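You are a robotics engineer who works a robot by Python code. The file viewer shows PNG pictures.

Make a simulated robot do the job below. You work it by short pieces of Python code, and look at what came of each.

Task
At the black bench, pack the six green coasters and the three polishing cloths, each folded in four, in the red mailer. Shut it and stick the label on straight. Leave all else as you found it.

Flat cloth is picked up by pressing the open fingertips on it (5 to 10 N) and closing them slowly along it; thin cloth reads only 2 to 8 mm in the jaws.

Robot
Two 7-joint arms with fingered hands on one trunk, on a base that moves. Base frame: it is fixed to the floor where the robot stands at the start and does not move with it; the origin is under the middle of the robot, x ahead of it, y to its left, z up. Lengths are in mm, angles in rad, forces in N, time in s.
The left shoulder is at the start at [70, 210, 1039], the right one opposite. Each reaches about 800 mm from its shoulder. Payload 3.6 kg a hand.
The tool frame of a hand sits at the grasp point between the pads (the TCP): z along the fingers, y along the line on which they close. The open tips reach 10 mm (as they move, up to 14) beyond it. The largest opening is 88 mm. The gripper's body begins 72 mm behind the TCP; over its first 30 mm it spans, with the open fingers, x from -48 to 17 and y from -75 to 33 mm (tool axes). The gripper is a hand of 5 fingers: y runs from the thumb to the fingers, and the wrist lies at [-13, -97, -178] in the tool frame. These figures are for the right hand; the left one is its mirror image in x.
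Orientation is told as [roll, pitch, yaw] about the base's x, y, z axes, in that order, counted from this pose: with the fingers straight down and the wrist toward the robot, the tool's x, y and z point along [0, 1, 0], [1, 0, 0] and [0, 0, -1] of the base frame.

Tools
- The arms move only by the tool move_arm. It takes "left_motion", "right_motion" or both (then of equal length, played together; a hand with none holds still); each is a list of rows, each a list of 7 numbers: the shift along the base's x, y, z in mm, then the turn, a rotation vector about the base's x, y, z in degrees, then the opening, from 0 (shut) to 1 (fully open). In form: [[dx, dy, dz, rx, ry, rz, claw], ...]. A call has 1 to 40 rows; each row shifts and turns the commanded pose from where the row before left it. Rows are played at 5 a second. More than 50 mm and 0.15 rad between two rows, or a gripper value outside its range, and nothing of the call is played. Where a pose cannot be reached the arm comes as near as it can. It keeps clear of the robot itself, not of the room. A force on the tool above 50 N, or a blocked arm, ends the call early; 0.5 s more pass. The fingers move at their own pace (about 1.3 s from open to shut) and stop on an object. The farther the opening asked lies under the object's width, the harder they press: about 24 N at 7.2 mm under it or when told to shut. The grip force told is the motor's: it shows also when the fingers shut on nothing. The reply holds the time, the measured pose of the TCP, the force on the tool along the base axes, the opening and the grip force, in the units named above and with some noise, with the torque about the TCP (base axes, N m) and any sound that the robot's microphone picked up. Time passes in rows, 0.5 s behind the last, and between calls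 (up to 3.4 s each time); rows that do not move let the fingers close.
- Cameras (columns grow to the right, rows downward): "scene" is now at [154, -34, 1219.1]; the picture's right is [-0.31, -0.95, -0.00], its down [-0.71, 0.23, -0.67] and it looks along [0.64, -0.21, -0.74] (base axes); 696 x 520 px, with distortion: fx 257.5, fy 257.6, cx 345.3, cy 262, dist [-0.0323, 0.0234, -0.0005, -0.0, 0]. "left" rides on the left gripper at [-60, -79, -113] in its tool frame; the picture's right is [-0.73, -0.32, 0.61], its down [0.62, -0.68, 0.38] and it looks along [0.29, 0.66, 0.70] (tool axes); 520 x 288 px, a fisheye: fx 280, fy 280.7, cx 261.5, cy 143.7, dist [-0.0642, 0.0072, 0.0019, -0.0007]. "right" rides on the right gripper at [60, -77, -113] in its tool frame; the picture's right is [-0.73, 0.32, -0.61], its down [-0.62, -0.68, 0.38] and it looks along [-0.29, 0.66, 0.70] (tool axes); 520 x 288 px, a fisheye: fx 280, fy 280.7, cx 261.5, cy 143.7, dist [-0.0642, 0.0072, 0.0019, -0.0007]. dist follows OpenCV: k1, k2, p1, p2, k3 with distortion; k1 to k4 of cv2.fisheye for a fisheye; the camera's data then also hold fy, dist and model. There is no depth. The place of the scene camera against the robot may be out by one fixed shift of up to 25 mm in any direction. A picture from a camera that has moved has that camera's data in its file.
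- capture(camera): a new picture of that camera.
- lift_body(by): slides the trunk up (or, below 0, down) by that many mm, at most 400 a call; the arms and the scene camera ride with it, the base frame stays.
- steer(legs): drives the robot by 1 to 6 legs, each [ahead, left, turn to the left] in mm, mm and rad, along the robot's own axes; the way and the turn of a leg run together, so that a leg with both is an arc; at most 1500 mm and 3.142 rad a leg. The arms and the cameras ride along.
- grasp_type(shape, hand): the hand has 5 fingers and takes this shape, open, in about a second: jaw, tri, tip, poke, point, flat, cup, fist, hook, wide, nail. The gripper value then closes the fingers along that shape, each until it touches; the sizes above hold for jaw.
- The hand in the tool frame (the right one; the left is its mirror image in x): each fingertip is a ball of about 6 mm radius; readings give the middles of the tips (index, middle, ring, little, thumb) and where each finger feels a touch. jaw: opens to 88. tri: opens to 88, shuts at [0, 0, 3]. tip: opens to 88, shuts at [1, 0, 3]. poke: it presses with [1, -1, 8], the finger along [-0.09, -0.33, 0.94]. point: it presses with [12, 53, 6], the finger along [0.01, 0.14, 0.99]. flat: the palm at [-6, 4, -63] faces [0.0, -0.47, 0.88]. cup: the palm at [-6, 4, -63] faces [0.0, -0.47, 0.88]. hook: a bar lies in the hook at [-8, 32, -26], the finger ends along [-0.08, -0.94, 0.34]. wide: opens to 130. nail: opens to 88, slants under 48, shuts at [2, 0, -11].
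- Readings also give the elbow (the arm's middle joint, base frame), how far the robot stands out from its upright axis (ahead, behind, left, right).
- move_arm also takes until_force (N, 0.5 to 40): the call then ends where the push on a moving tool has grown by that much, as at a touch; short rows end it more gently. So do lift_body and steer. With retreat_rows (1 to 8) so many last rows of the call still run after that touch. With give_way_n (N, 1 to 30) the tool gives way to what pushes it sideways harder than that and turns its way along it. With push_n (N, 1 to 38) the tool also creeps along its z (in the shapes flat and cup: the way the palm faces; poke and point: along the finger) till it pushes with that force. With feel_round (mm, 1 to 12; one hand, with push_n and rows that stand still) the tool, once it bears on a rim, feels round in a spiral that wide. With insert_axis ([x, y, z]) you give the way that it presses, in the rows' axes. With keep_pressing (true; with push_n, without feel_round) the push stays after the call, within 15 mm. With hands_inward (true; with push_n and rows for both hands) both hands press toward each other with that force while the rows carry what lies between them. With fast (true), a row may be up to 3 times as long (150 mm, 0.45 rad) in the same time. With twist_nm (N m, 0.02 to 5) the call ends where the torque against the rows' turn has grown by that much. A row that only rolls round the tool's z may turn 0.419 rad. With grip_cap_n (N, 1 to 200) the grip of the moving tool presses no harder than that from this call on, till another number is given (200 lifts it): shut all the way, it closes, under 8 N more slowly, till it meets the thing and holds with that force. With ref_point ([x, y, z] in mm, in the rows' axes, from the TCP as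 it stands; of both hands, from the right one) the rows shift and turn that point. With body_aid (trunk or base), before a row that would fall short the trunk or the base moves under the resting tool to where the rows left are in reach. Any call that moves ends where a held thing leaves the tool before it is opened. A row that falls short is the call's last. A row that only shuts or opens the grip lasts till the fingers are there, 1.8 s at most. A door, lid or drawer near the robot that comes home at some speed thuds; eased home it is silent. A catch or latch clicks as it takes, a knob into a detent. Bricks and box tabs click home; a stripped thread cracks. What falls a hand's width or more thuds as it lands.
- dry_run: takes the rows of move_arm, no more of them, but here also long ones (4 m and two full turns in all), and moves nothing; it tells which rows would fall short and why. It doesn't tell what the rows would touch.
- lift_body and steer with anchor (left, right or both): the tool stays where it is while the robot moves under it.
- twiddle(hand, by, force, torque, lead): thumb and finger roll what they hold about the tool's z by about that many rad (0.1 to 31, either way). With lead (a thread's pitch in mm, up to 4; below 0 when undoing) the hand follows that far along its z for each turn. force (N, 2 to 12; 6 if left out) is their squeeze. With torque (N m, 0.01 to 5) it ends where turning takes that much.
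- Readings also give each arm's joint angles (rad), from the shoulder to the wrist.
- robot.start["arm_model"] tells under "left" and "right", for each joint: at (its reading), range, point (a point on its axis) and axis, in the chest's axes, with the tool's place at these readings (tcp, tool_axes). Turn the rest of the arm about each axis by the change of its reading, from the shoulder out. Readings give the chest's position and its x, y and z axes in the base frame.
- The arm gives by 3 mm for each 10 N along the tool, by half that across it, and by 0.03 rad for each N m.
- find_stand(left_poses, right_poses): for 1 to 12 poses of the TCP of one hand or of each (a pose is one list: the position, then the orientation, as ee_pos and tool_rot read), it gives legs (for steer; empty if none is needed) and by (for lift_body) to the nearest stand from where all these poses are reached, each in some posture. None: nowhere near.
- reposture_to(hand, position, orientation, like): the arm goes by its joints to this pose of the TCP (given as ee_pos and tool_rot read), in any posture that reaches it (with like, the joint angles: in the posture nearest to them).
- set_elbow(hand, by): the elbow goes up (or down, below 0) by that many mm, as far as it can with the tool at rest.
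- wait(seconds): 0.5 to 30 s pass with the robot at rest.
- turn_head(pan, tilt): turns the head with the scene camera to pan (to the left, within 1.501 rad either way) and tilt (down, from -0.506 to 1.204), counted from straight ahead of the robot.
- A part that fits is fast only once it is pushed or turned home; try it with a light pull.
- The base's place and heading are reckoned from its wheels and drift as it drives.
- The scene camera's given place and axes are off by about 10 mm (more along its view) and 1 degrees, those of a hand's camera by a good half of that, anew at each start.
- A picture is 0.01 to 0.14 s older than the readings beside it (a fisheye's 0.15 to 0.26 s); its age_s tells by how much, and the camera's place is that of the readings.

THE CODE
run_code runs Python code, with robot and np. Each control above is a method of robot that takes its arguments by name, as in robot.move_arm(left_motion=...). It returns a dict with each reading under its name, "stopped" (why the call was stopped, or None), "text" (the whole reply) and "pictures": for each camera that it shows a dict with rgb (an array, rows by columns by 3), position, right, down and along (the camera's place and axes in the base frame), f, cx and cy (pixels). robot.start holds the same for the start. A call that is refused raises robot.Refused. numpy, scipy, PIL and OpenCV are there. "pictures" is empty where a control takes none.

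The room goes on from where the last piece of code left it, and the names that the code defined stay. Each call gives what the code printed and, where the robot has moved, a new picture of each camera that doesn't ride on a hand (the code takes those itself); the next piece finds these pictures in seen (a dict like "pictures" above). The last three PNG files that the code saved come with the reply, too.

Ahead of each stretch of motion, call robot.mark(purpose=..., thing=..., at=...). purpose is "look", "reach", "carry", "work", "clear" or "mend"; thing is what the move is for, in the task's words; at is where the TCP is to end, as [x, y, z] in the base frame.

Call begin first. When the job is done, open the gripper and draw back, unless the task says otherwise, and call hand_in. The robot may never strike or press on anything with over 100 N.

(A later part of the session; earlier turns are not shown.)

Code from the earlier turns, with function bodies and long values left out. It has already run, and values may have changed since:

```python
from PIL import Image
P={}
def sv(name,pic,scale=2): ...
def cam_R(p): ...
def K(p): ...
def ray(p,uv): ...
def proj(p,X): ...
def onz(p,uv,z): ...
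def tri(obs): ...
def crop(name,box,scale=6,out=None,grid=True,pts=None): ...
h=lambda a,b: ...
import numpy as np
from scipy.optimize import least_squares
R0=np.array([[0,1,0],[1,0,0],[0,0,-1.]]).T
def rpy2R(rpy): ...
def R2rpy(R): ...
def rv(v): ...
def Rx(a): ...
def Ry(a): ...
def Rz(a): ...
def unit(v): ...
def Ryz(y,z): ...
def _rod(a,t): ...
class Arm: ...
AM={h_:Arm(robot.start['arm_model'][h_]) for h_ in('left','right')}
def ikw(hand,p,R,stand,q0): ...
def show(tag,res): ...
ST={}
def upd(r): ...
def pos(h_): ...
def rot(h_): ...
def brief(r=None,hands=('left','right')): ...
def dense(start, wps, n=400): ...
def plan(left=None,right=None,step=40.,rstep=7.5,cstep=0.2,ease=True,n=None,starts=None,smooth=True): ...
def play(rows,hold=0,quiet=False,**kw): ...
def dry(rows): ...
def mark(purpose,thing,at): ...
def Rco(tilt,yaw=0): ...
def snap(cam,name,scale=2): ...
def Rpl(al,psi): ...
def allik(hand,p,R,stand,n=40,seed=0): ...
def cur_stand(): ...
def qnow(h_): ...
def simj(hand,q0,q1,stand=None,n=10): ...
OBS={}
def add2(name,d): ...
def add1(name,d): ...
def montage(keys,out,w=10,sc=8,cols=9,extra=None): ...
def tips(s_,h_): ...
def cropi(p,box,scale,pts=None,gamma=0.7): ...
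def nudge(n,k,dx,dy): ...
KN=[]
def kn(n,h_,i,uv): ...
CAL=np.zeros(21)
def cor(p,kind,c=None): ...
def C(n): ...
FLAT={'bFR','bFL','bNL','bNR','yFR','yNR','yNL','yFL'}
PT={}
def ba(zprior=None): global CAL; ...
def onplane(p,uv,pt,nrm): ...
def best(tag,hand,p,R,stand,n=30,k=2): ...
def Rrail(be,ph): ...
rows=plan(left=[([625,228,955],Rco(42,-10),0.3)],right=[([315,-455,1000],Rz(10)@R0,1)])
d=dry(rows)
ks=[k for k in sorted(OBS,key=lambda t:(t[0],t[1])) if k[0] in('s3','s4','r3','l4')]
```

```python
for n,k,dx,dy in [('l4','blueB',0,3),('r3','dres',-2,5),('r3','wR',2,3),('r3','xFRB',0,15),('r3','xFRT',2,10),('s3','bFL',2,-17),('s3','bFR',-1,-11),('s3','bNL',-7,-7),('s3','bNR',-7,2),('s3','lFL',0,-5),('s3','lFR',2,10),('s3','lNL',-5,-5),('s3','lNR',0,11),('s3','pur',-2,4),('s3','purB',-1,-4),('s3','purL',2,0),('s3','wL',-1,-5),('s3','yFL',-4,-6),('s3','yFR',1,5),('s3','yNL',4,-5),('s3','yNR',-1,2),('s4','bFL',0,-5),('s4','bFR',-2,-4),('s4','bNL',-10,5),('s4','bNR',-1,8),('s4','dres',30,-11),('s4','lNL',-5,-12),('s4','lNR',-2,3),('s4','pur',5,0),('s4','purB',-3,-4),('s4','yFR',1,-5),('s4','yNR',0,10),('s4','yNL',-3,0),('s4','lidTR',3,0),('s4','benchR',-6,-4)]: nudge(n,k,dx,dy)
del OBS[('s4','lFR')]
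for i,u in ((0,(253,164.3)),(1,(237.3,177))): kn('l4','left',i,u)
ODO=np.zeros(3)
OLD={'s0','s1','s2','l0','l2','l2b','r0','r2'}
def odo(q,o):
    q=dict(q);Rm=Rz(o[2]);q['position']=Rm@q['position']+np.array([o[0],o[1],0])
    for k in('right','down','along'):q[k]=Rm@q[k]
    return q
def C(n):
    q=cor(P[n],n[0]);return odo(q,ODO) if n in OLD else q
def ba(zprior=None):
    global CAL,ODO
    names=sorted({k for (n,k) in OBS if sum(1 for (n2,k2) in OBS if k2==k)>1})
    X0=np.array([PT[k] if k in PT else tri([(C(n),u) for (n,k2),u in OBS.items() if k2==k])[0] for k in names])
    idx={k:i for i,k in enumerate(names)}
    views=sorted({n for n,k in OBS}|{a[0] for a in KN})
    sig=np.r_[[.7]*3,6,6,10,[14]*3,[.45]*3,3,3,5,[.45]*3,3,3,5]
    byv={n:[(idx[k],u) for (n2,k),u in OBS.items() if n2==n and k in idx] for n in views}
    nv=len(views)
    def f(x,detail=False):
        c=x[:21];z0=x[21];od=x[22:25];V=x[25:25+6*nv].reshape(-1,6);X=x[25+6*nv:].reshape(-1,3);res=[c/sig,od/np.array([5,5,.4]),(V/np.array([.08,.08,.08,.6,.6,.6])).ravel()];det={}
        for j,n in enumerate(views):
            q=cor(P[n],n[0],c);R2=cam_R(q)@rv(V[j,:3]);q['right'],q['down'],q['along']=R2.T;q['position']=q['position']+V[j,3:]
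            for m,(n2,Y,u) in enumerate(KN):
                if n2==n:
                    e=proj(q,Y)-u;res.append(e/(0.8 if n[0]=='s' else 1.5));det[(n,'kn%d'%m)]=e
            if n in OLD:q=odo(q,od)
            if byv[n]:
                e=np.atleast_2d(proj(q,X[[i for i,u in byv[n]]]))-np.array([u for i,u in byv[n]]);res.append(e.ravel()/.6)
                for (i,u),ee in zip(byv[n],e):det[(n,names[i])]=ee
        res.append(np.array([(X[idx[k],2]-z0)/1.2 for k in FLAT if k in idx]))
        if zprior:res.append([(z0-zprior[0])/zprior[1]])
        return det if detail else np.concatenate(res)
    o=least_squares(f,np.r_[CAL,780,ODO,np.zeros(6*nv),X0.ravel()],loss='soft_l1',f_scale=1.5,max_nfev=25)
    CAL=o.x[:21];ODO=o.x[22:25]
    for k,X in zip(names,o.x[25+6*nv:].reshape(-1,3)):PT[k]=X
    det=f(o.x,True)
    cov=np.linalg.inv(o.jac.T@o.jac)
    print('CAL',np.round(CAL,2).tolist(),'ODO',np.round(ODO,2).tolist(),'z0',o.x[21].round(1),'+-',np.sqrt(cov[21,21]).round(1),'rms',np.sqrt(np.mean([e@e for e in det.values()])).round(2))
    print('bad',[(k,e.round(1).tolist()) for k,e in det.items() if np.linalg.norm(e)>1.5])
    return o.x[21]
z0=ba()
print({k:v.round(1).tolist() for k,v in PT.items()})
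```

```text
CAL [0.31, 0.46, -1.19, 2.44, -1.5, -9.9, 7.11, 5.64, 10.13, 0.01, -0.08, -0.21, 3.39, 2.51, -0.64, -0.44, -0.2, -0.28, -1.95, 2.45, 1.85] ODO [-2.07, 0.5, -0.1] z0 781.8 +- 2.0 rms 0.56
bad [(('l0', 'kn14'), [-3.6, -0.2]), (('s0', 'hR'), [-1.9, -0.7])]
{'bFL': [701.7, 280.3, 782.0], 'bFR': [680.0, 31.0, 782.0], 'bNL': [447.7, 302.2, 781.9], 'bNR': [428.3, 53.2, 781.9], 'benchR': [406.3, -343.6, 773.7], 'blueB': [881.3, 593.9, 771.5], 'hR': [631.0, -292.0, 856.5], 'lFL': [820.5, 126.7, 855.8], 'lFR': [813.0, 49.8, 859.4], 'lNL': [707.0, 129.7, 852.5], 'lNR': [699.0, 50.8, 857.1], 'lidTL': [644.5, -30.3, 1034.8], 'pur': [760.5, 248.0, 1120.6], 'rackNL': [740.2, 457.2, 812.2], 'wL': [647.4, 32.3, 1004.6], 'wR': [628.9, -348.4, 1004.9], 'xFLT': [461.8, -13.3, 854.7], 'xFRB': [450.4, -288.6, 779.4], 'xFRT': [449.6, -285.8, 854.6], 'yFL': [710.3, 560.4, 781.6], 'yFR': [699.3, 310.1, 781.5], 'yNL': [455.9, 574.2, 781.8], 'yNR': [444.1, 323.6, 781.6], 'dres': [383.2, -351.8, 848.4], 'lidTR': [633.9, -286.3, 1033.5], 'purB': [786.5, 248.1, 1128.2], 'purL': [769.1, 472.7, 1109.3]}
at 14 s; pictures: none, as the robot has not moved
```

```python
def cp(pts,org,sc): return np.array(pts,float)/sc+np.array(org)-0.5
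back={'l4':[cp(v,(215,95),7) for v in [
 [(700,1235),(790,1160),(870,1105),(1000,1033),(1130,968),(1220,936),(1280,927)],
 [(627,1062),(690,985),(800,895),(920,822),(1060,764),(1160,743)],
 [(556,895),(600,815),(700,717),(820,637),(930,588),(1040,567)],
 [(487,690),(530,615),(640,515),(760,445),(900,407),(980,418)],
 [(426,560),(465,465),(560,365),(680,293),(800,265),(880,277)],
 [(368,400),(410,300),(500,210),(600,158),(710,142),(800,162)]]],
 'l2b':[cp(v,(270,100),6) for v in [
 [(640,1085),(760,990),(880,915),(1000,835),(1080,792)],
 [(570,945),(660,850),(780,760),(900,683),(990,648)],
 [(500,810),(560,715),(680,612),(800,537),(890,508)],
 [(425,665),(480,570),(580,470),(700,400),(790,378)],
 [(355,520),(400,425),(500,330),(600,272),(690,253)],
 [(298,380),(340,290),(440,202),(530,158),(600,146)]]],
 's0':[cp(v,(40,180),6) for v in [
 [(577,180),(590,118),(585,235),(625,300)],
 [(482,180),(495,125),(495,240),(545,315)],
 [(385,200),(400,138),(405,265),(455,330)],
 [(282,200),(300,143),(305,270),(365,345)],
 [(177,210),(195,155),(200,285),(265,362)],
 [(68,225),(90,165),(95,300),(165,378)]]]}
face={'l4':[cp(v,(215,95),7) for v in [[(1320,985),(1303,1028),(1265,1075),(1232,1105)],[(1221,815),(1207,862),(1170,915)],[(1127,660),(1115,705),(1097,738)],[(1036,520),(1030,555)],[(951,385)],[(868,255)]]],
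 'l2b':[cp(v,(270,100),6) for v in [[(1107,815),(1080,860),(1020,920)],[(1021,690),(995,745),(935,805)],[(936,560),(915,620),(870,680)],[(853,440),(835,500)],[(770,325),(760,365)],[(694,235)]]],
 's0':[cp(v,(40,180),6) for v in [[(640,96),(675,125),(705,172)],[(545,106),(575,125)],[(455,116)],[(360,126)],[(260,136)],[(165,145)]]]}
def nrm(a,b): return Rz(a)@Rx(b)@np.array([0,1.,0])
def fco(x):
    r,t=x[:2];res=[];Q=x[2:].reshape(6,5)
    for i in range(6):
        c=Q[i,:3];n=nrm(*Q[i,3:])
        for D,s_ in((back,1),(face,-1)):
            for v in D:
                p=C(v);X=np.atleast_2d(onplane(p,D[v][i],c+s_*n*t/2,n))
                cc=c+s_*n*t/2;Y=cc+(X-cc)/np.linalg.norm(X-cc,axis=1,keepdims=True)*r
                tg=np.cross(n,Y-cc)/r
                u=np.atleast_2d(proj(p,Y));u2=np.atleast_2d(proj(p,Y+tg));d=u2-u;d/=np.linalg.norm(d,axis=1,keepdims=True)
                e=D[v][i]-u;res.append((e[:,0]*d[:,1]-e[:,1]*d[:,0])/(0.9 if v=='s0' else 0.5))
    res+= [(Q[:,2]-Q[:,2].mean())/0.5,(Q[:,3]-Q[:,3].mean())/0.7,(Q[:,4]-Q[:,4].mean())/1.5,np.diff(Q[:,0],2)/0.7,np.diff(Q[:,1],2)/1.5]
    return np.concatenate(res)
x0=np.r_[48,7,np.array([[795+2*i,298+29*i,838,-4,0] for i in range(6)]).ravel()]
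o=least_squares(fco,x0,loss='soft_l1');CO=o.x[2:].reshape(6,5);cr,ct=o.x[:2]
print(o.x[:2],np.sqrt(np.mean(o.fun**2)));print(CO)
def ring(c,n,r,k=40):
    a=unit(np.cross(n,[0,0,1] if abs(n[2])<.9 else [1,0,0]));b=np.cross(n,a);th=np.linspace(0,2*np.pi,k,endpoint=False)
    return c+r*(np.outer(np.cos(th),a)+np.outer(np.sin(th),b))
Xs=np.vstack([ring(q[:3]-nrm(*q[3:])*ct/2,nrm(*q[3:]),cr) for q in CO])
a=cropi('s1',(325,170,415,250),8,proj(C('s1'),Xs));b=cropi('s4',(230,170,300,250),8,proj(C('s4'),Xs))
Image.fromarray(np.hstack([a,b])).save('c1.png')
Image.fromarray(cropi('l4',(255,105,415,288),6,proj(C('l4'),Xs))).save('c2.png')
```

```text
[50.   8.5] 0.9795694360201345
[[789.7 276.6 832.1  -2.1  -0.6]
 [791.6 308.6 831.9  -0.6  -0.8]
 [793.5 341.2 831.9   0.3  -1. ]
 [795.3 374.7 832.1   0.   -0.2]
 [797.  408.1 832.   -0.1  -0.3]
 [798.4 440.6 832.   -0.6  -0.4]]
at 14 s; pictures: c1.png, c2.png
```

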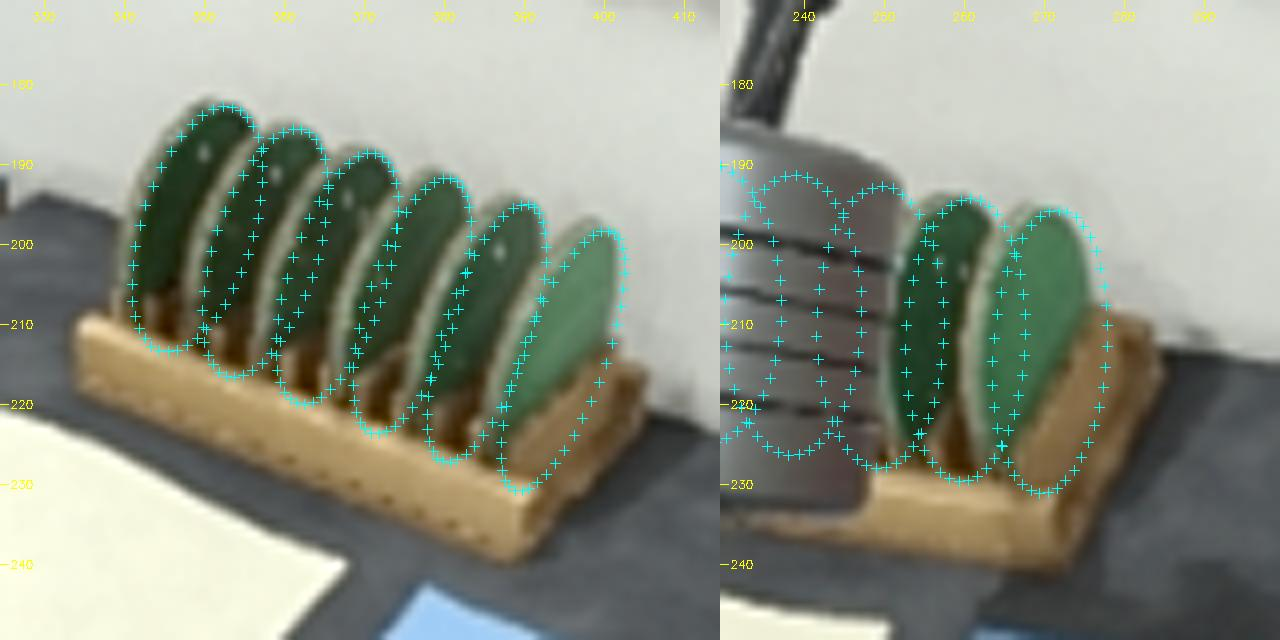

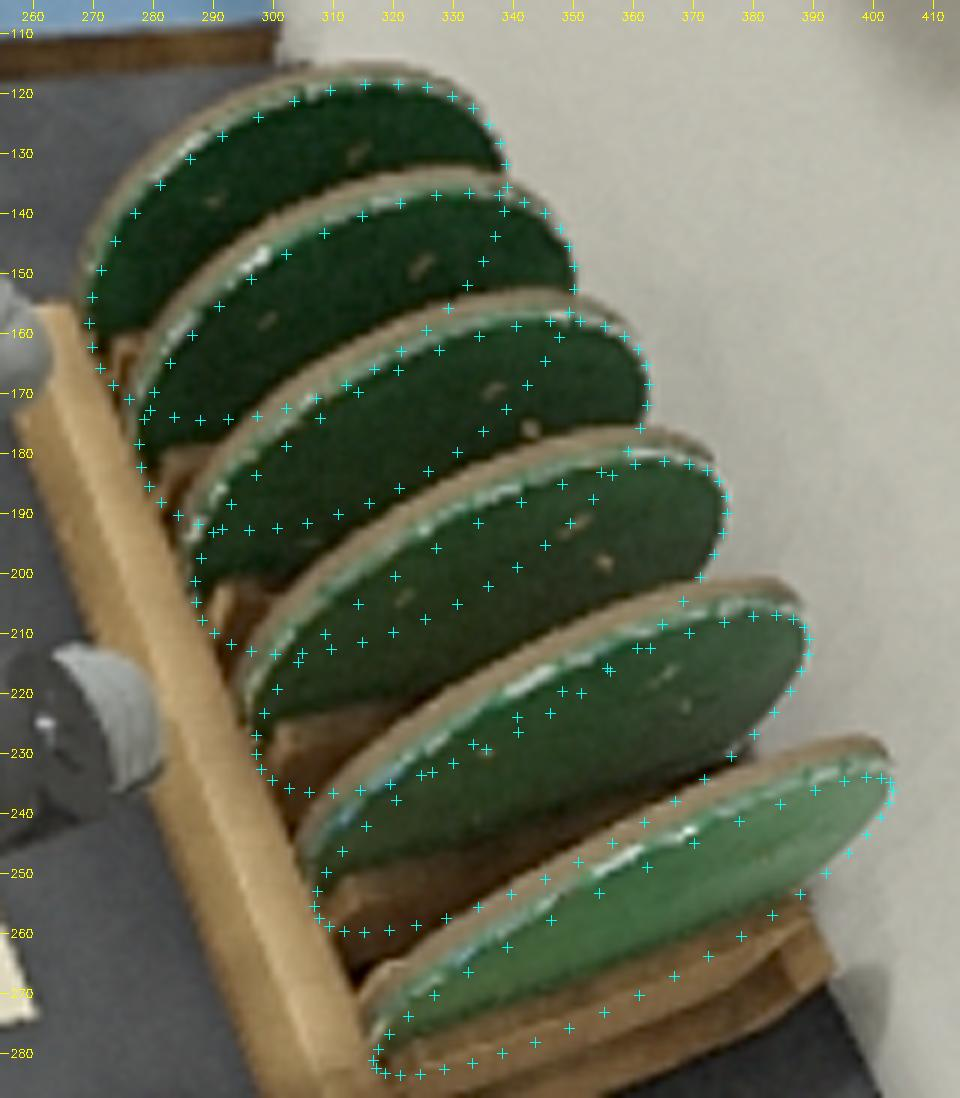

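```python
def intool(n,h_):
    q=dict(C(n)) if n not in OLD else cor(P[n],n[0]);s_=P[n]['st'];R=rpy2R(s_[h_+'_tool_rot']);t=np.array(s_[h_+'_ee_pos'])
    q['position']=R.T@(q['position']-t)
    for k in('right','down','along'):q[k]=R.T@q[k]
    return q
q=intool('l4','left')
for x in(-12,-16,-20):
    print(x,'DIP',onplane(q,(245,141),[x,0,0],[1,0,0]),'PIP',onplane(q,(220,116),[x,0,0],[1,0,0]),'MCP',onplane(q,(165,100),[x-4,0,0],[1,0,0]),'thumb IP',onplane(q,(263,228),[x+3,0,0],[1,0,0]))
q=intool('l0','left')
for x in(-12,-16,-20):
    print('open',x,'PIP',onplane(q,(218,107),[x,0,0],[1,0,0]),'DIP',onplane(q,(237,113),[x,0,0],[1,0,0]),'thumb IP',onplane(q,(280,251),[x+3,0,0],[1,0,0]))
Image.fromarray(cropi('l4',(100,60,300,270),6,None,0.6)).save('c1.png')
```

```text
-12 DIP [-12.   26.6  -7.3] PIP [-12.   37.3 -23.8] MCP [-16.   12.3 -66.9] thumb IP [ -9.  -30.1 -17.7]
-16 DIP [-16.   18.2 -15.3] PIP [-16.   28.  -30.6] MCP [-20.    4.4 -70.5] thumb IP [-13.  -33.8 -24.5]
-20 DIP [-20.    9.8 -23.4] PIP [-20.   18.8 -37.3] MCP [-24.   -3.5 -74.2] thumb IP [-17.  -37.5 -31.3]
open -12 PIP [-12.   38.2 -28. ] DIP [-12.   47.2  -8.6] thumb IP [ -9.  -44.7 -17.1]
open -16 PIP [-16.   28.3 -34.8] DIP [-16.   36.6 -17.1] thumb IP [-13.  -47.5 -24.4]
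open -20 PIP [-20.   18.4 -41.6] DIP [-20.   25.9 -25.5] thumb IP [-17.  -50.4 -31.7]
at 14 s; pictures: c1.png
```

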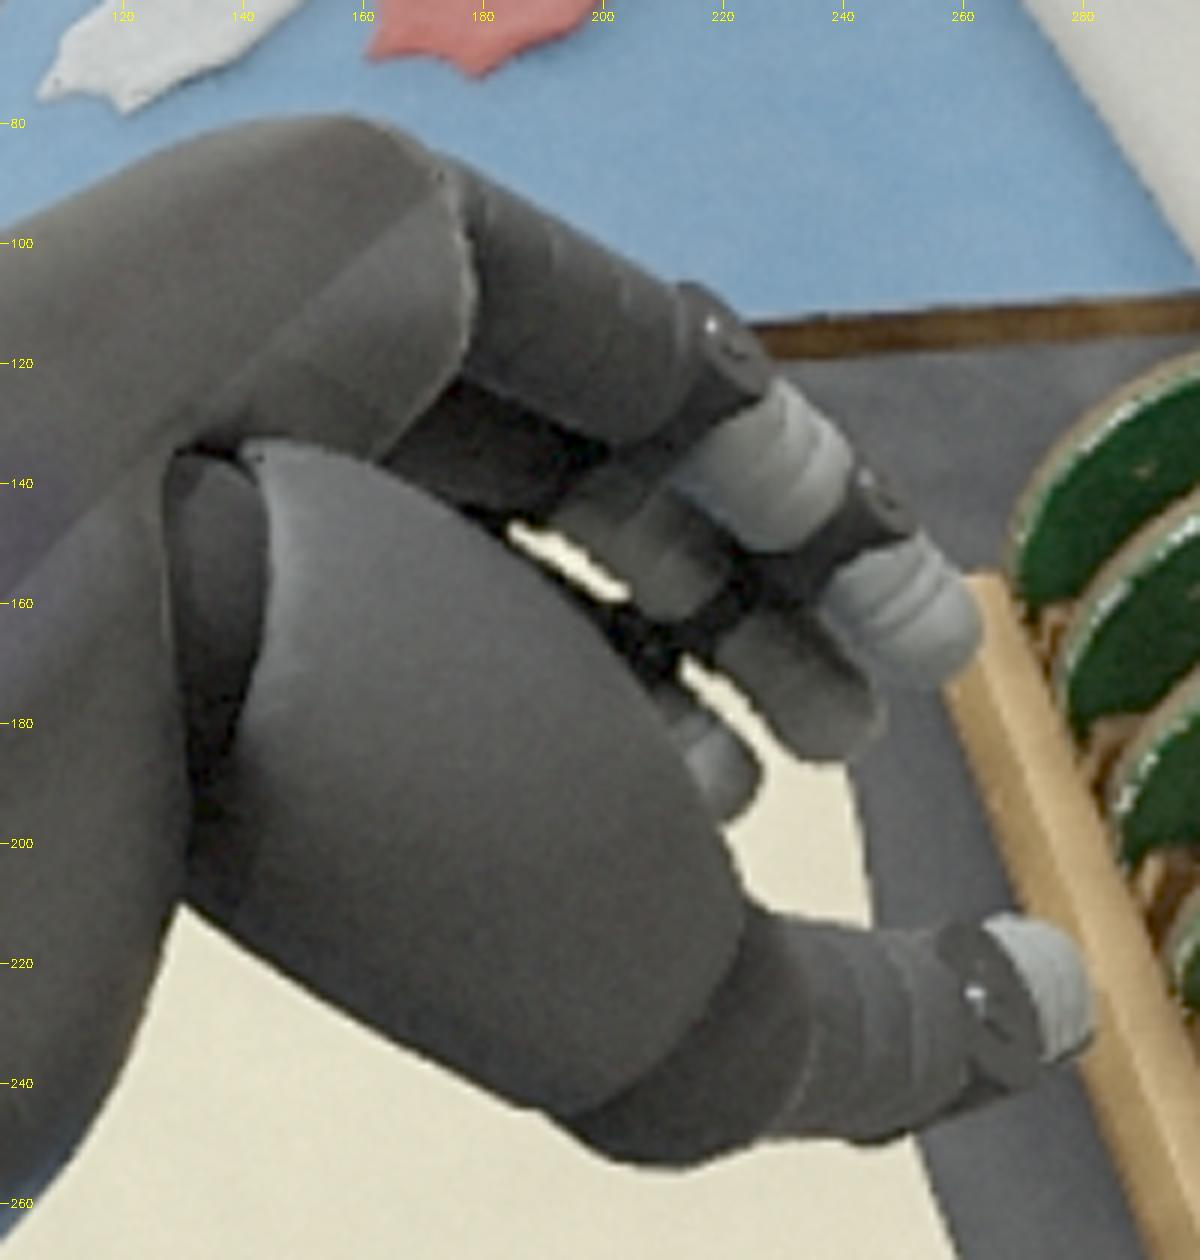

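```python
crop('s4',(345,235,525,380),8,'c1.png')
def Rg(): return Rco(45,-3)
def grasp_pt(c,d=12,side=0.):
    R=Rg();return np.array(c)-R[:,2]*(49-d+3.5)-R[:,0]*3+R[:,1]*side
RHl=Rpl(0,-80);RHr=Rz(10)@R0
H=np.array([520,-175,915.])
Hl=H-RHl[:,2]*40.5-RHl[:,0]*3
st=cur_stand()
q=qnow('left')
for tag,p,R in [('g1',grasp_pt(CO[0,:3]),Rg()),('g6',grasp_pt(CO[5,:3]),Rg()),('H',Hl,RHl)]:
    res=ikw('left',p,R,st,q);show(tag,res);q=res[0]
q=qnow('right')
for tag,p,R in [('H',H,RHr),('pl',[548,-222,790],RHr)]:
    res=ikw('right',p,R,st,q);show(tag,res);q=res[0]
dry(plan(right=[([500,-300,1000],None,None),(H+[0,0,30],RHr,0.9),([548,-222,790],None,None)]))
g=grasp_pt(CO[0,:3])
dry(plan(left=[(g-Rg()[:,2]*45,Rg(),.23),(g,None,None),(g+[0,0,45],None,None),([580,130,960],Rpl(25,-50),None),(Hl,RHl,None)]))
```

```text
g1 [1.71, 0.28, -2.34, 1.26, -2.29, 1.09, -0.08] err 0 0 elbow [ 410.  305. 1141.] wrist [624. 188. 980.]
g6 [1.68, 0.49, -2.41, 1.02, -2.28, 0.74, -0.3] err 0 0 elbow [ 380.  363. 1127.] wrist [632. 352. 980.]
H [1.6, 0.3, -1.95, 1.91, -1.81, 0.29, 0.17] err 0 0 elbow [ 411.  305. 1117.] wrist [ 473.   38. 1012.]
H [1.28, 1.26, -1.36, 2.48, 0.9, -1.38, 1.25] err 10 2 elbow [ 361. -484. 1091.] wrist [ 444. -203. 1096.]
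pl [1.0, 1.34, -1.54, 2.29, 0.46, -1.01, 1.31] err 0 0 elbow [ 330. -497. 1066.] wrist [ 455. -251.  968.]
13 rows; right hand would fall short: row 5, 6, 7 (row 5: joint 4 at its end (1 is at the shoulder); short by 11.0 mm and 0.017 rad; another posture of the arm reaches the last pose; with body_aid the robot looks for a place from which the rows are in reach)
right fingertips at the last pose, as now bent (base frame): [[595.0, -209.0, 788.0], [599.0, -222.0, 787.0], [601.0, -236.0, 790.0], [601.0, -249.0, 806.0], [498.0, -231.0, 789.0]]
23 rows; every row is in reach
left fingertips at the last pose, as now bent (base frame): [[521.0, -136.0, 896.0], [508.0, -140.0, 896.0], [493.0, -138.0, 896.0], [479.0, -131.0, 894.0], [516.0, -136.0, 935.0]]
at 14 s; pictures: scene, c1.png
```

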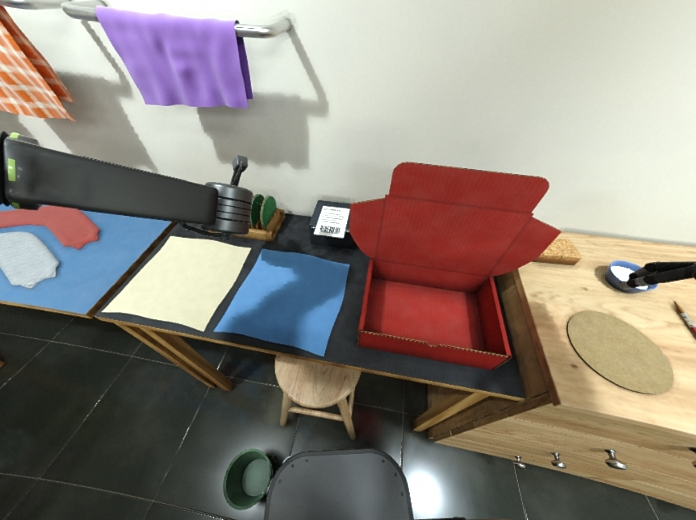

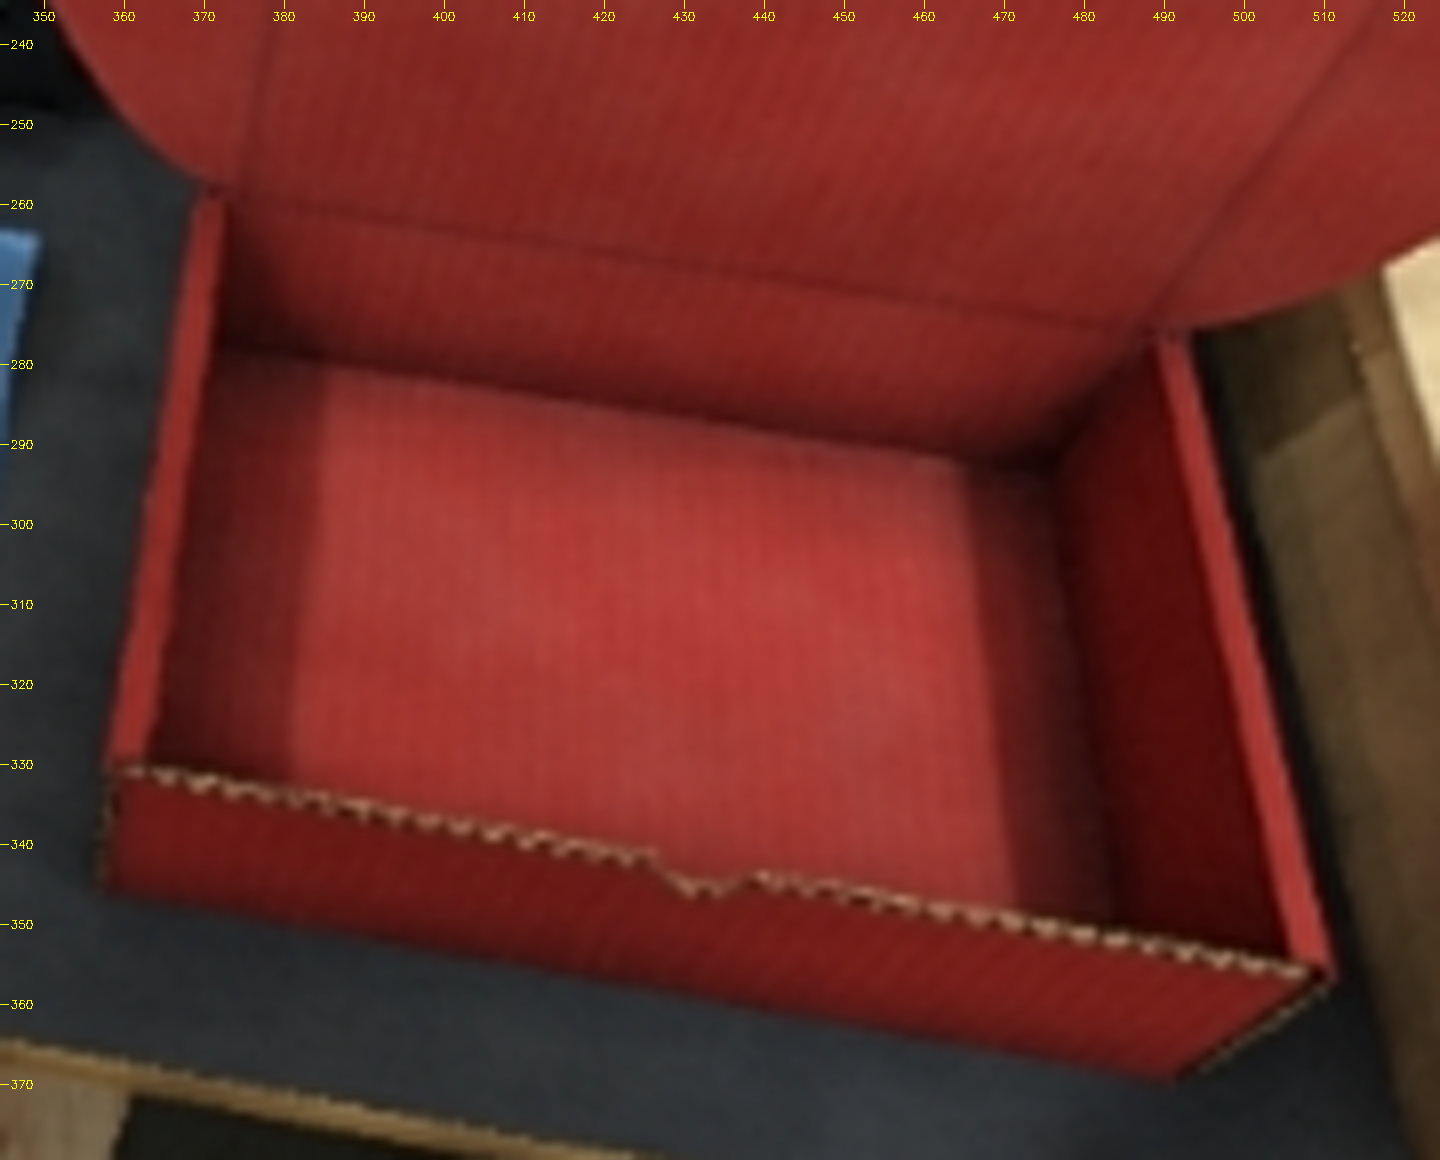

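```python
c4=C('s4')
print('rim inner',onz(c4,[(372.8,259),(489,277),(505.5,353),(362.3,329.5)],855))
print('rim outer',onz(c4,[(369,258.5),(493,276.5),(511.3,356),(357.8,330)],855))
print('floor',onz(c4,[(371.5,277.3),(476.3,293),(484,349)],783))
print('bottom',onz(c4,[(357,346),(492,369.5)],780))
def bestq(hand,p,R,st,q0,n=12):
    rg=np.random.default_rng(1);a=AM[hand];b=None
    for i in range(n):
        res=ikw(hand,p,R,st,np.array(q0)+rg.normal(0,0.35,7)*(i>0))
        if res[1]<1 and res[2]<.5:
            mg=np.minimum(res[0]-a.rng[:,0],a.rng[:,1]-res[0]).min()
            if b is None or mg>b[0]:b=(mg,res)
    return b
for cz in(1119,1190):
  st=(93.8,-29.9,9.9,cz)
  for Hh,yaw in [((520,-175,912),10),((530,-110,912),15),((530,-110,912),30),((545,-150,912),25),((530,-50,912),30)]:
    Rr=Rz(yaw)@R0;Rl=Rpl(0,-90+yaw);Hh=np.array(Hh,float)
    b=bestq('right',Hh,Rr,st,[1.28,1.26,-1.36,2.3,0.9,-1.2,1.25]);b2=bestq('left',Hh-Rl[:,2]*40,Rl,st,[1.6,0.3,-1.95,1.91,-1.81,0.29,0.17])
    print(cz,Hh,yaw,b and (round(b[0],2),b[1][0].round(2).tolist(),b[1][3][3].round().tolist()),b2 and round(b2[0],2))
```

```text
rim inner [[ 643.   -25.5  855. ]
 [ 628.8 -288.5  855. ]
 [ 454.1 -280.4  855. ]
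 [ 463.8  -17.4  855. ]]
rim outer [[ 643.2  -16.6  855. ]
 [ 631.6 -297.9  855. ]
 [ 449.9 -289.5  855. ]
 [ 461.6   -9.   855. ]]
floor [[ 643.5  -29.5  783. ]
 [ 633.1 -290.2  783. ]
 [ 489.5 -279.9  783. ]]
bottom [[ 460.4  -11.6  780. ]
 [ 449.1 -289.   780. ]]
1119 [ 520. -175.  912.] 10 None 0.61
1119 [ 530. -110.  912.] 15 (np.float64(0.06), [-0.85, 2.38, 0.64, 2.45, 0.84, -0.96, 1.82], [419.0, -387.0, 1257.0]) 0.49
1119 [ 530. -110.  912.] 30 (np.float64(0.08), [1.2, 1.11, -1.29, 2.43, 0.89, -1.28, 1.0], [394.0, -455.0, 1069.0]) 0.33
1119 [ 545. -150.  912.] 25 (np.float64(0.1), [1.06, 1.21, -1.14, 2.41, 0.91, -1.27, 0.94], [364.0, -477.0, 1066.0]) 0.49
1119 [530. -50. 912.] 30 (np.float64(0.15), [1.63, 0.87, -1.76, 2.36, 0.88, -1.21, 1.29], [449.0, -399.0, 1129.0]) 0.27
1190 [ 520. -175.  912.] 10 (np.float64(0.04), [0.6, 1.2, -0.96, 2.47, 0.53, -1.36, 1.21], [332.0, -481.0, 1089.0]) 0.72
1190 [ 530. -110.  912.] 15 (np.float64(0.13), [1.44, 1.0, -1.85, 2.39, 0.58, -1.27, 1.52], [422.0, -431.0, 1159.0]) 0.61
1190 [ 530. -110.  912.] 30 (np.float64(0.15), [0.79, 1.05, -1.11, 2.36, 0.64, -1.24, 0.92], [372.0, -450.0, 1077.0]) 0.27
1190 [ 545. -150.  912.] 25 (np.float64(0.17), [0.77, 1.17, -1.09, 2.35, 0.67, -1.17, 0.94], [352.0, -473.0, 1097.0]) 0.42
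1190 [530. -50. 912.] 30 (np.float64(0.22), [1.44, 0.85, -1.82, 2.3, 0.64, -1.15, 1.34], [450.0, -395.0, 1156.0]) 0.39
at 14 s; pictures: none, as the robot has not moved
```

```python
RHl=Rpl(0,-65);RHr=Rz(25)@R0
H=np.array([535,-105,912.])
Hl=H-RHl[:,2]*40.5-RHl[:,0]*3
g=grasp_pt(CO[0,:3]+[0,1,0],side=-2)
pre=g-Rg()[:,2]*32
Lw=[((pos('left')*0.6+pre*0.4),None,None),(pos('left')*0.25+pre*0.75,Rg(),None),(pre,Rg(),0.24)]
Rw=[([535,-310,950],Rz(15)@R0,0.55),([545,-205,935],Rz(20)@R0,0.55),(H+[0,0,28],RHr,0.9)]
rows=plan(left=Lw,right=Rw)
d=dry(rows)
```

```text
11 rows; every row is in reach
left fingertips at the last pose, as now bent (base frame): [[747.0, 298.0, 887.0], [738.0, 298.0, 876.0], [725.0, 299.0, 869.0], [709.0, 302.0, 867.0], [741.0, 259.0, 884.0]]
right fingertips at the last pose, as now bent (base frame): [[577.0, -80.0, 938.0], [584.0, -92.0, 937.0], [590.0, -105.0, 940.0], [593.0, -117.0, 956.0], [489.0, -126.0, 939.0]]
at 14 s; pictures: scene
```

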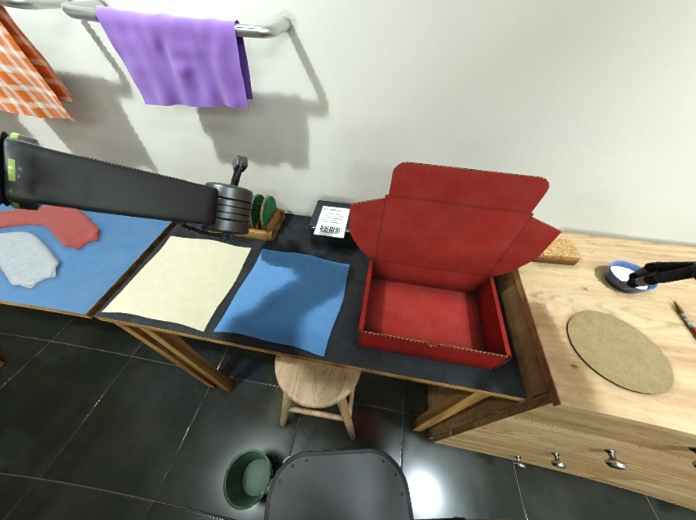

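```python
mark('reach','the green coasters',pre)
r=upd(robot.grasp_type(shape='wide',hand='right'));print(r['right_fingertips'],r['right_grip_width'])
rows=plan(left=Lw,right=Rw)
r=play(rows,hold=1);print(r['right_fingertips'],r['left_fingertips'],r['chest position'])
snap('left','l5',0);snap('right','r5');snap('scene','s5',0)
def disc_pts(c,n,r=49,t=8,k=36): return np.vstack([ring(c-n*t/2,n,r,k),ring(c+n*t/2,n,r,k)])
Xs=np.vstack([ring(q[:3]-nrm(*q[3:])*ct/2,nrm(*q[3:]),cr) for q in CO[:3]])
Image.fromarray(cropi('l5',(200,100,420,288),6,np.vstack([proj(C('l5'),Xs),proj(C('l5'),tips(ST,'left'))]),0.8)).save('c1.png')
```

```text
[[5.3, 68.1, -8.9], [-8.6, 69.8, -11.1], [-22.1, 69.9, -12.9], [-37.0, 63.3, -27.7], [-1.2, -70.0, -11.6]] 120.1
t 18.1 stopped: None
  left [740.5, 278.5, 885.5] [-0.784, -0.003, 1.517] F [0.4, 1.2, 2.1] w 22.1 gf 0.0 q [1.8, 0.35, -2.34, 1.45, -2.31, 1.17, -0.04] elb [397.0, 326.0, 1167.0]
  right [534.6, -104.4, 939.9] [-0.005, 0.0, 0.438] F [-0.4, 1.2, 1.2] w 115.2 gf 0.1 q [1.3, 1.05, -1.28, 2.44, 0.95, -1.42, 1.11] elb [411.0, -444.0, 1080.0]
  ! left joints allow a turn about the tool's z of: [0.698, -6.109]
  ! right joints allow a turn about the tool's z of: [2.269, -2.618]
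[[5.5, 64.4, -5.4], [-9.9, 64.9, -6.2], [-23.0, 64.7, -7.5], [-37.2, 59.4, -24.6], [-0.4, -65.2, -7.4]] [[-5.7, 16.9, 2.7], [8.2, 15.6, 3.0], [23.1, 17.0, -0.3], [35.9, 19.0, -9.8], [-0.2, -17.3, 1.6]] [96.1, -29.4, 1118.5]
at 18 s; pictures: scene, r5.png, c1.png
```

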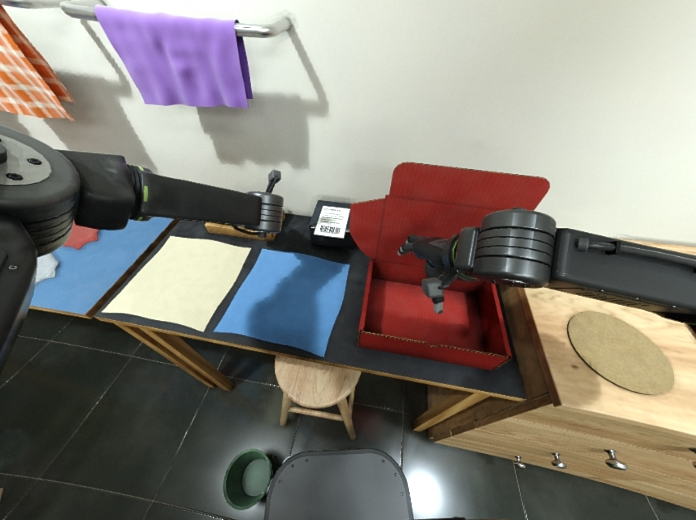

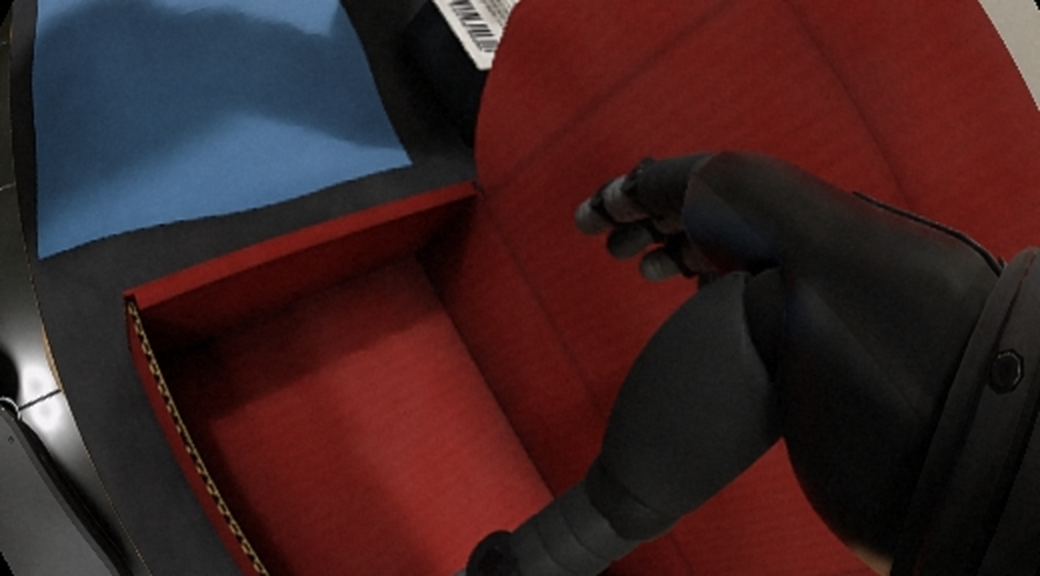

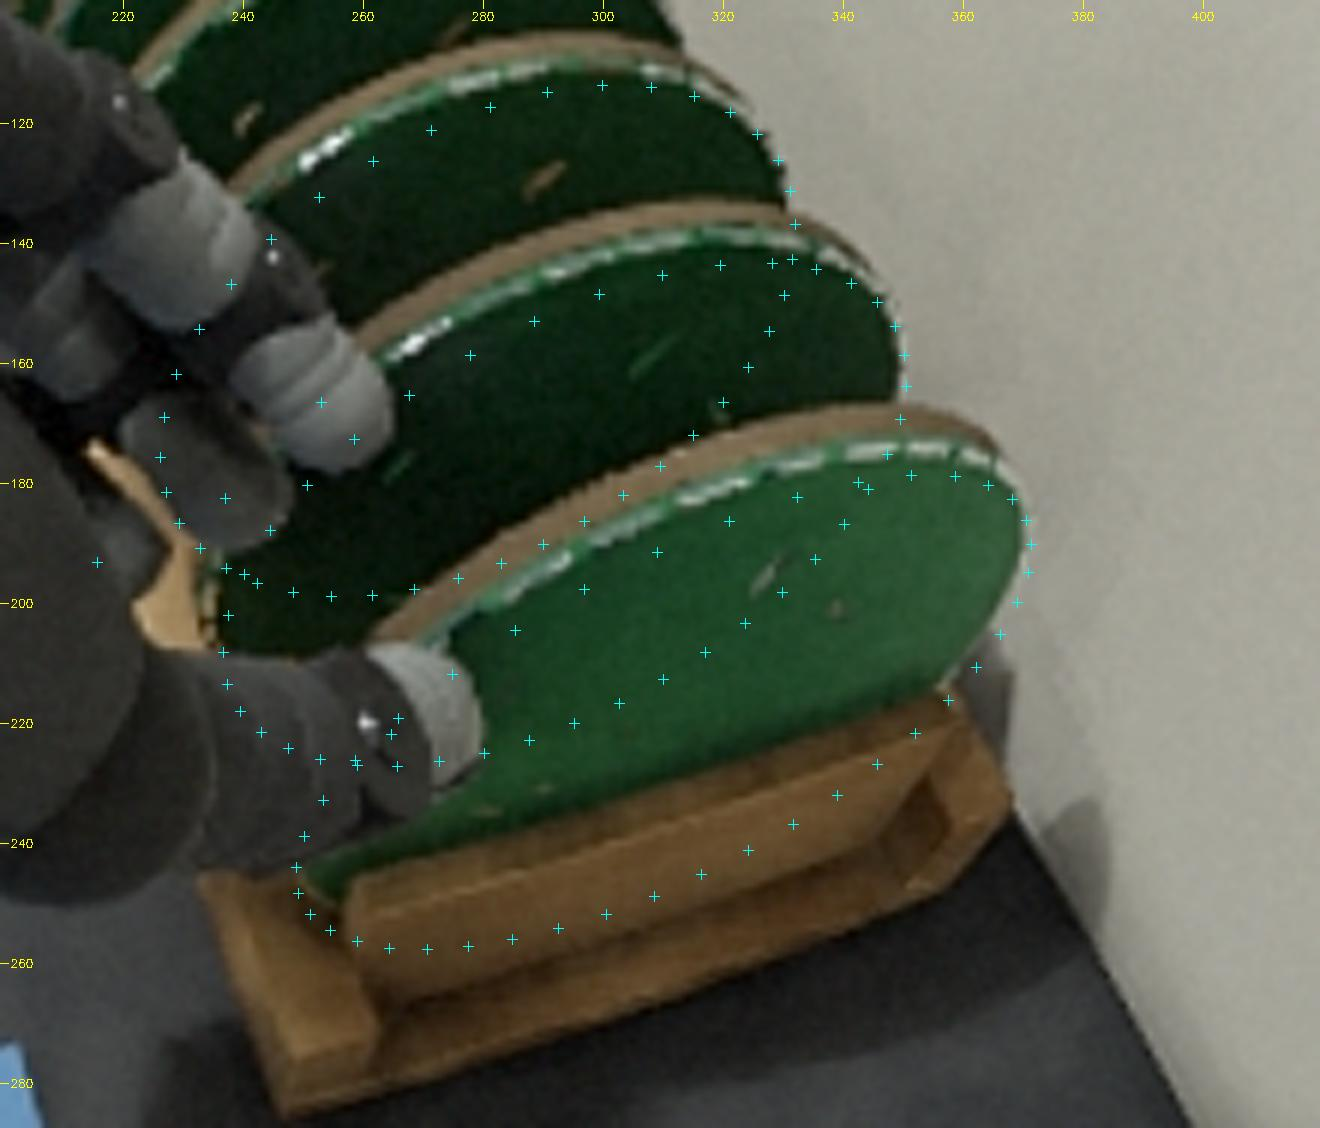

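```python
add2('r5',dict(bFR=(413,164),bNR=(38,261),lNL=(483,69)))
add1('s5',{k:OBS[('s4',k)] for k in()})
z0=ba()
e=np.zeros((0,2))
back['l5']=[cp(v,(200,100),6) for v in [[(380,628),(470,560),(580,497),(700,443),(800,412),(890,402),(960,416)],[(360,335),(440,282),(550,230),(650,203),(730,198),(800,212)],[(250,170),(320,112),(420,60),(520,33),(600,35)]]]+[e]*3
face['l5']=[cp(v,(200,100),6) for v in [[(1026,510),(1020,570),(990,630),(950,680)],[(903,350),(898,392)],[(782,170),(787,200)]]]+[e]*3
def fco(x):
    r,t=x[:2];res=[];Q=x[2:].reshape(6,5)
    for i in range(6):
        c=Q[i,:3];n=nrm(*Q[i,3:])
        for D,s_ in((back,1),(face,-1)):
            for v in D:
                if len(D[v][i])==0:continue
                p=CC[v];X=np.atleast_2d(onplane(p,D[v][i],c+s_*n*t/2,n))
                cc=c+s_*n*t/2;Y=cc+(X-cc)/np.linalg.norm(X-cc,axis=1,keepdims=True)*r
                tg=np.cross(n,Y-cc)/r
                u=np.atleast_2d(proj(p,Y));u2=np.atleast_2d(proj(p,Y+tg));d=u2-u;d/=np.linalg.norm(d,axis=1,keepdims=True)
                e=D[v][i]-u;res.append((e[:,0]*d[:,1]-e[:,1]*d[:,0])/(1.5 if v=='s0' else 0.5))
    res+= [(Q[:,2]-Q[:,2].mean())/0.5,(Q[:,3]+3)/0.5,(Q[:,4]-Q[:,4].mean())/1.5,np.diff(Q[:,0],2)/0.7,np.diff(Q[:,1],2)/1.0]
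    return np.concatenate(res)
CC={v:C(v) for v in back}
o=least_squares(fco,np.r_[cr,ct,CO.ravel()],loss='soft_l1');CO=o.x[2:].reshape(6,5);cr,ct=o.x[:2]
print(o.x[:2],np.sqrt(np.mean(o.fun**2)));print(CO)
print('top pts',np.array([q[:3]+Rz(q[3])@Rx(q[4])@np.array([-26,0,26]) for q in CO]))
Xs=np.vstack([ring(q[:3]+s_*nrm(*q[3:])*ct/2,nrm(*q[3:]),cr) for q in CO[:2] for s_ in(1,-1)])
Image.fromarray(cropi('l5',(200,100,420,288),6,np.vstack([proj(C('l5'),Xs),proj(C('l5'),tips(ST,'left'))]),0.8)).save('c1.png')
```

```text
CAL [0.3, 0.47, -1.14, 2.8, -1.09, -9.54, 6.92, 6.05, 11.0, 0.13, -0.06, -0.05, 3.36, 2.89, -0.74, 0.02, -0.37, -0.56, -1.85, 3.75, 0.29] ODO [-1.99, 0.59, -0.15] z0 782.0 +- 1.8 rms 3.46
bad [(('l0', 'kn13'), [0.2, 1.6]), (('l0', 'kn14'), [-3.2, -0.3]), (('l0', 'lNL'), [0.2, -4.1]), (('r5', 'lNL'), [-24.5, -33.1]), (('s0', 'lNL'), [1.6, 0.5]), (('s0', 'hR'), [-2.2, -0.8]), (('s4', 'xFLT'), [-1.6, 0.1])]
[49.6  4.4] 1.1924248410256386
[[788.1 276.3 836.6  -3.4  -1.4]
 [789.5 307.9 836.8  -2.6  -1.5]
 [790.9 339.9 836.7  -2.   -1.7]
 [792.5 372.5 836.4  -2.2  -1. ]
 [794.2 405.3 836.3  -2.6  -1.3]
 [795.8 437.5 836.3  -2.9  -0.8]]
top pts [[762.2 278.4 862.6]
 [763.5 309.7 862.8]
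 [764.9 341.5 862.7]
 [766.5 374.  862.4]
 [768.2 407.  862.3]
 [769.8 439.2 862.2]]
at 18 s; pictures: c1.png
```

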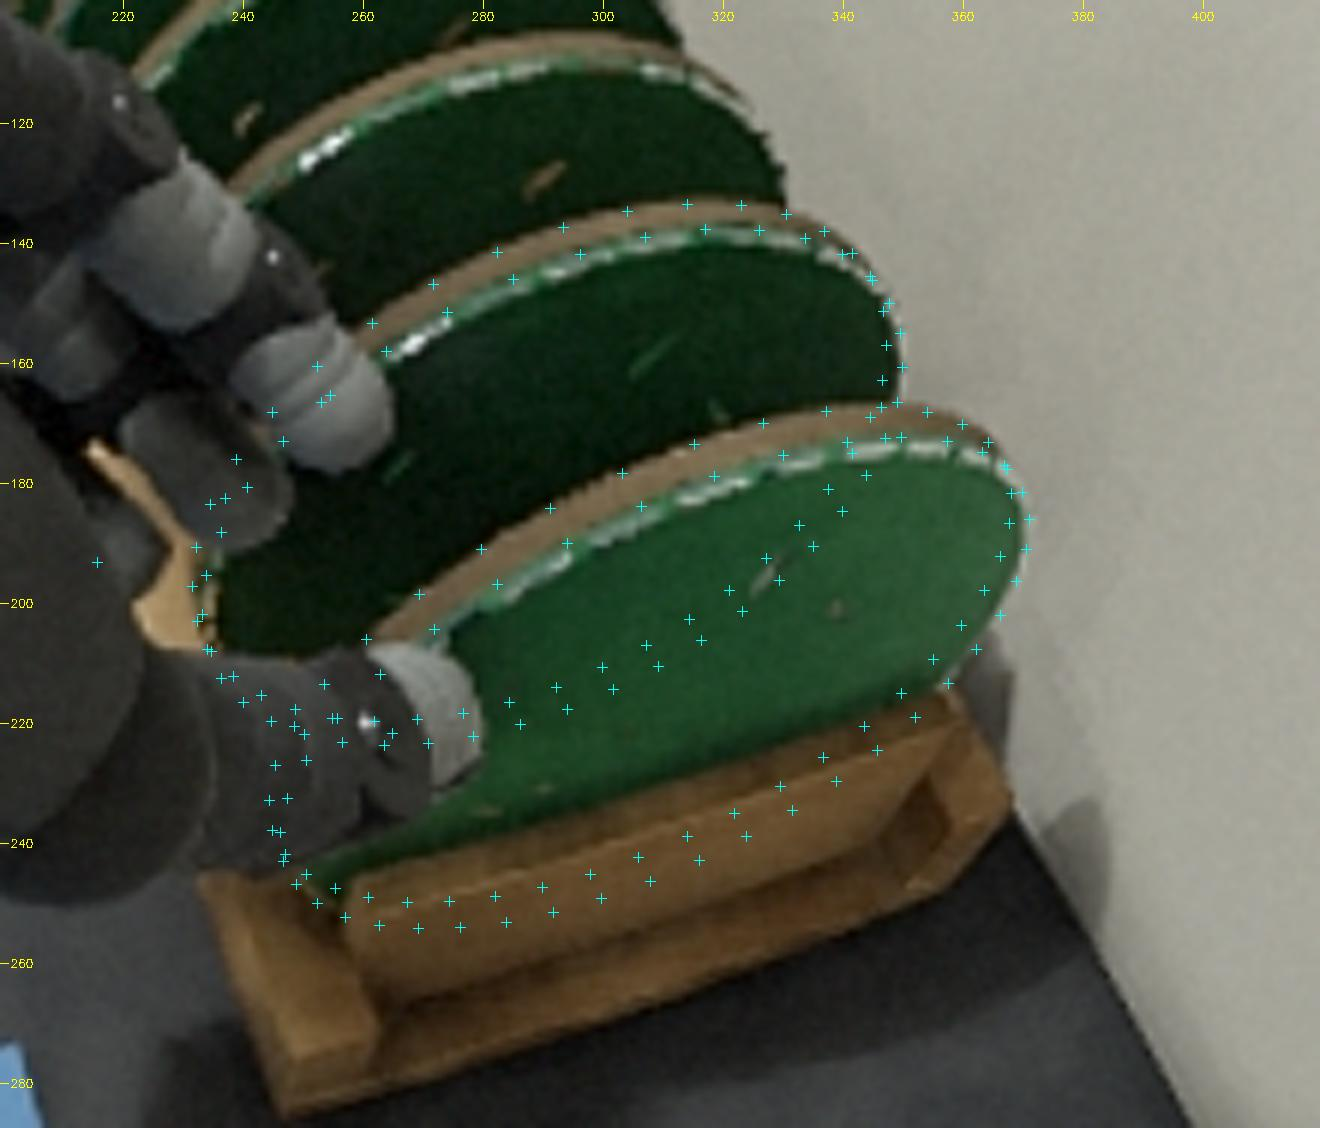

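```python
OBS[('r5','lNR')]=OBS.pop(('r5','lNL'))
z0=ba()
CC={v:C(v) for v in back}
o=least_squares(fco,np.r_[cr,ct,CO.ravel()],loss='soft_l1');CO=o.x[2:].reshape(6,5);cr,ct=o.x[:2]
print(o.x[:2],np.sqrt(np.mean(o.fun**2)));print(CO)
CT=np.array([q[:3]+Rz(q[3])@Rx(q[4])@np.array([-26,0,26]) for q in CO]);print(CT)
def gpt(i,d=14,side=0.):
    R=Rg();c=CO[i,:3].copy()
    p=c-R[:,2]*(49.5-d+3)-R[:,0]*3
    p=p+R[:,1]*((CT[i]-p)@R[:,1]-0.5+side)
    return p
g=gpt(0,side=-3);print(g)
mark('reach','green coaster 1',g)
r=play(plan(left=[(g,Rg(),0.2)],step=12),until_force=4)
snap('left','l6',0)
Image.fromarray(cropi('l6',(180,90,420,288),5,proj(C('l6'),tips(ST,'left')),0.8)).save('c1.png')
```

```text
CAL [0.31, 0.5, -1.14, 2.78, -1.44, -10.03, 7.33, 6.28, 10.13, -0.0, -0.04, -0.14, 3.32, 2.49, -0.76, -0.34, -0.34, -0.37, -1.92, 2.74, 1.13] ODO [-1.92, 0.54, -0.13] z0 781.8 +- 1.8 rms 0.56
bad [(('l0', 'kn14'), [-3.3, -0.3]), (('s0', 'hR'), [-2.0, -0.7]), (('s4', 'xFLT'), [-1.5, 0.2])]
[49.6  4.7] 1.2707669376853745
[[788.3 276.1 836.6  -3.3  -1.5]
 [789.7 307.8 836.6  -2.6  -1.8]
 [791.1 339.8 836.5  -2.   -2. ]
 [792.8 372.6 836.2  -2.2  -1.1]
 [794.4 405.4 836.   -2.6  -1.4]
 [796.  437.6 835.9  -2.9  -0.8]]
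[[762.4 278.3 862.6]
 [763.7 309.8 862.6]
 [765.2 341.7 862.4]
 [766.8 374.1 862.2]
 [768.5 407.2 862. ]
 [770.1 439.3 861.9]]
[763.1 274.8 865.9]
t 19.9 stopped: None
  left [762.8, 274.3, 866.2] [-0.789, 0.004, 1.52] F [-1.1, -1.8, 1.1] w 19.6 gf 0.0 q [1.68, 0.32, -2.24, 1.29, -2.36, 1.15, -0.11] elb [406.0, 317.0, 1134.0]
  ! left_touch: [-, [8.6, 36.4, -10.5], -, -, -]
  ! left joints allow a turn about the tool's z of: [0.698, -6.283]
at 20 s; pictures: scene, c1.png
```

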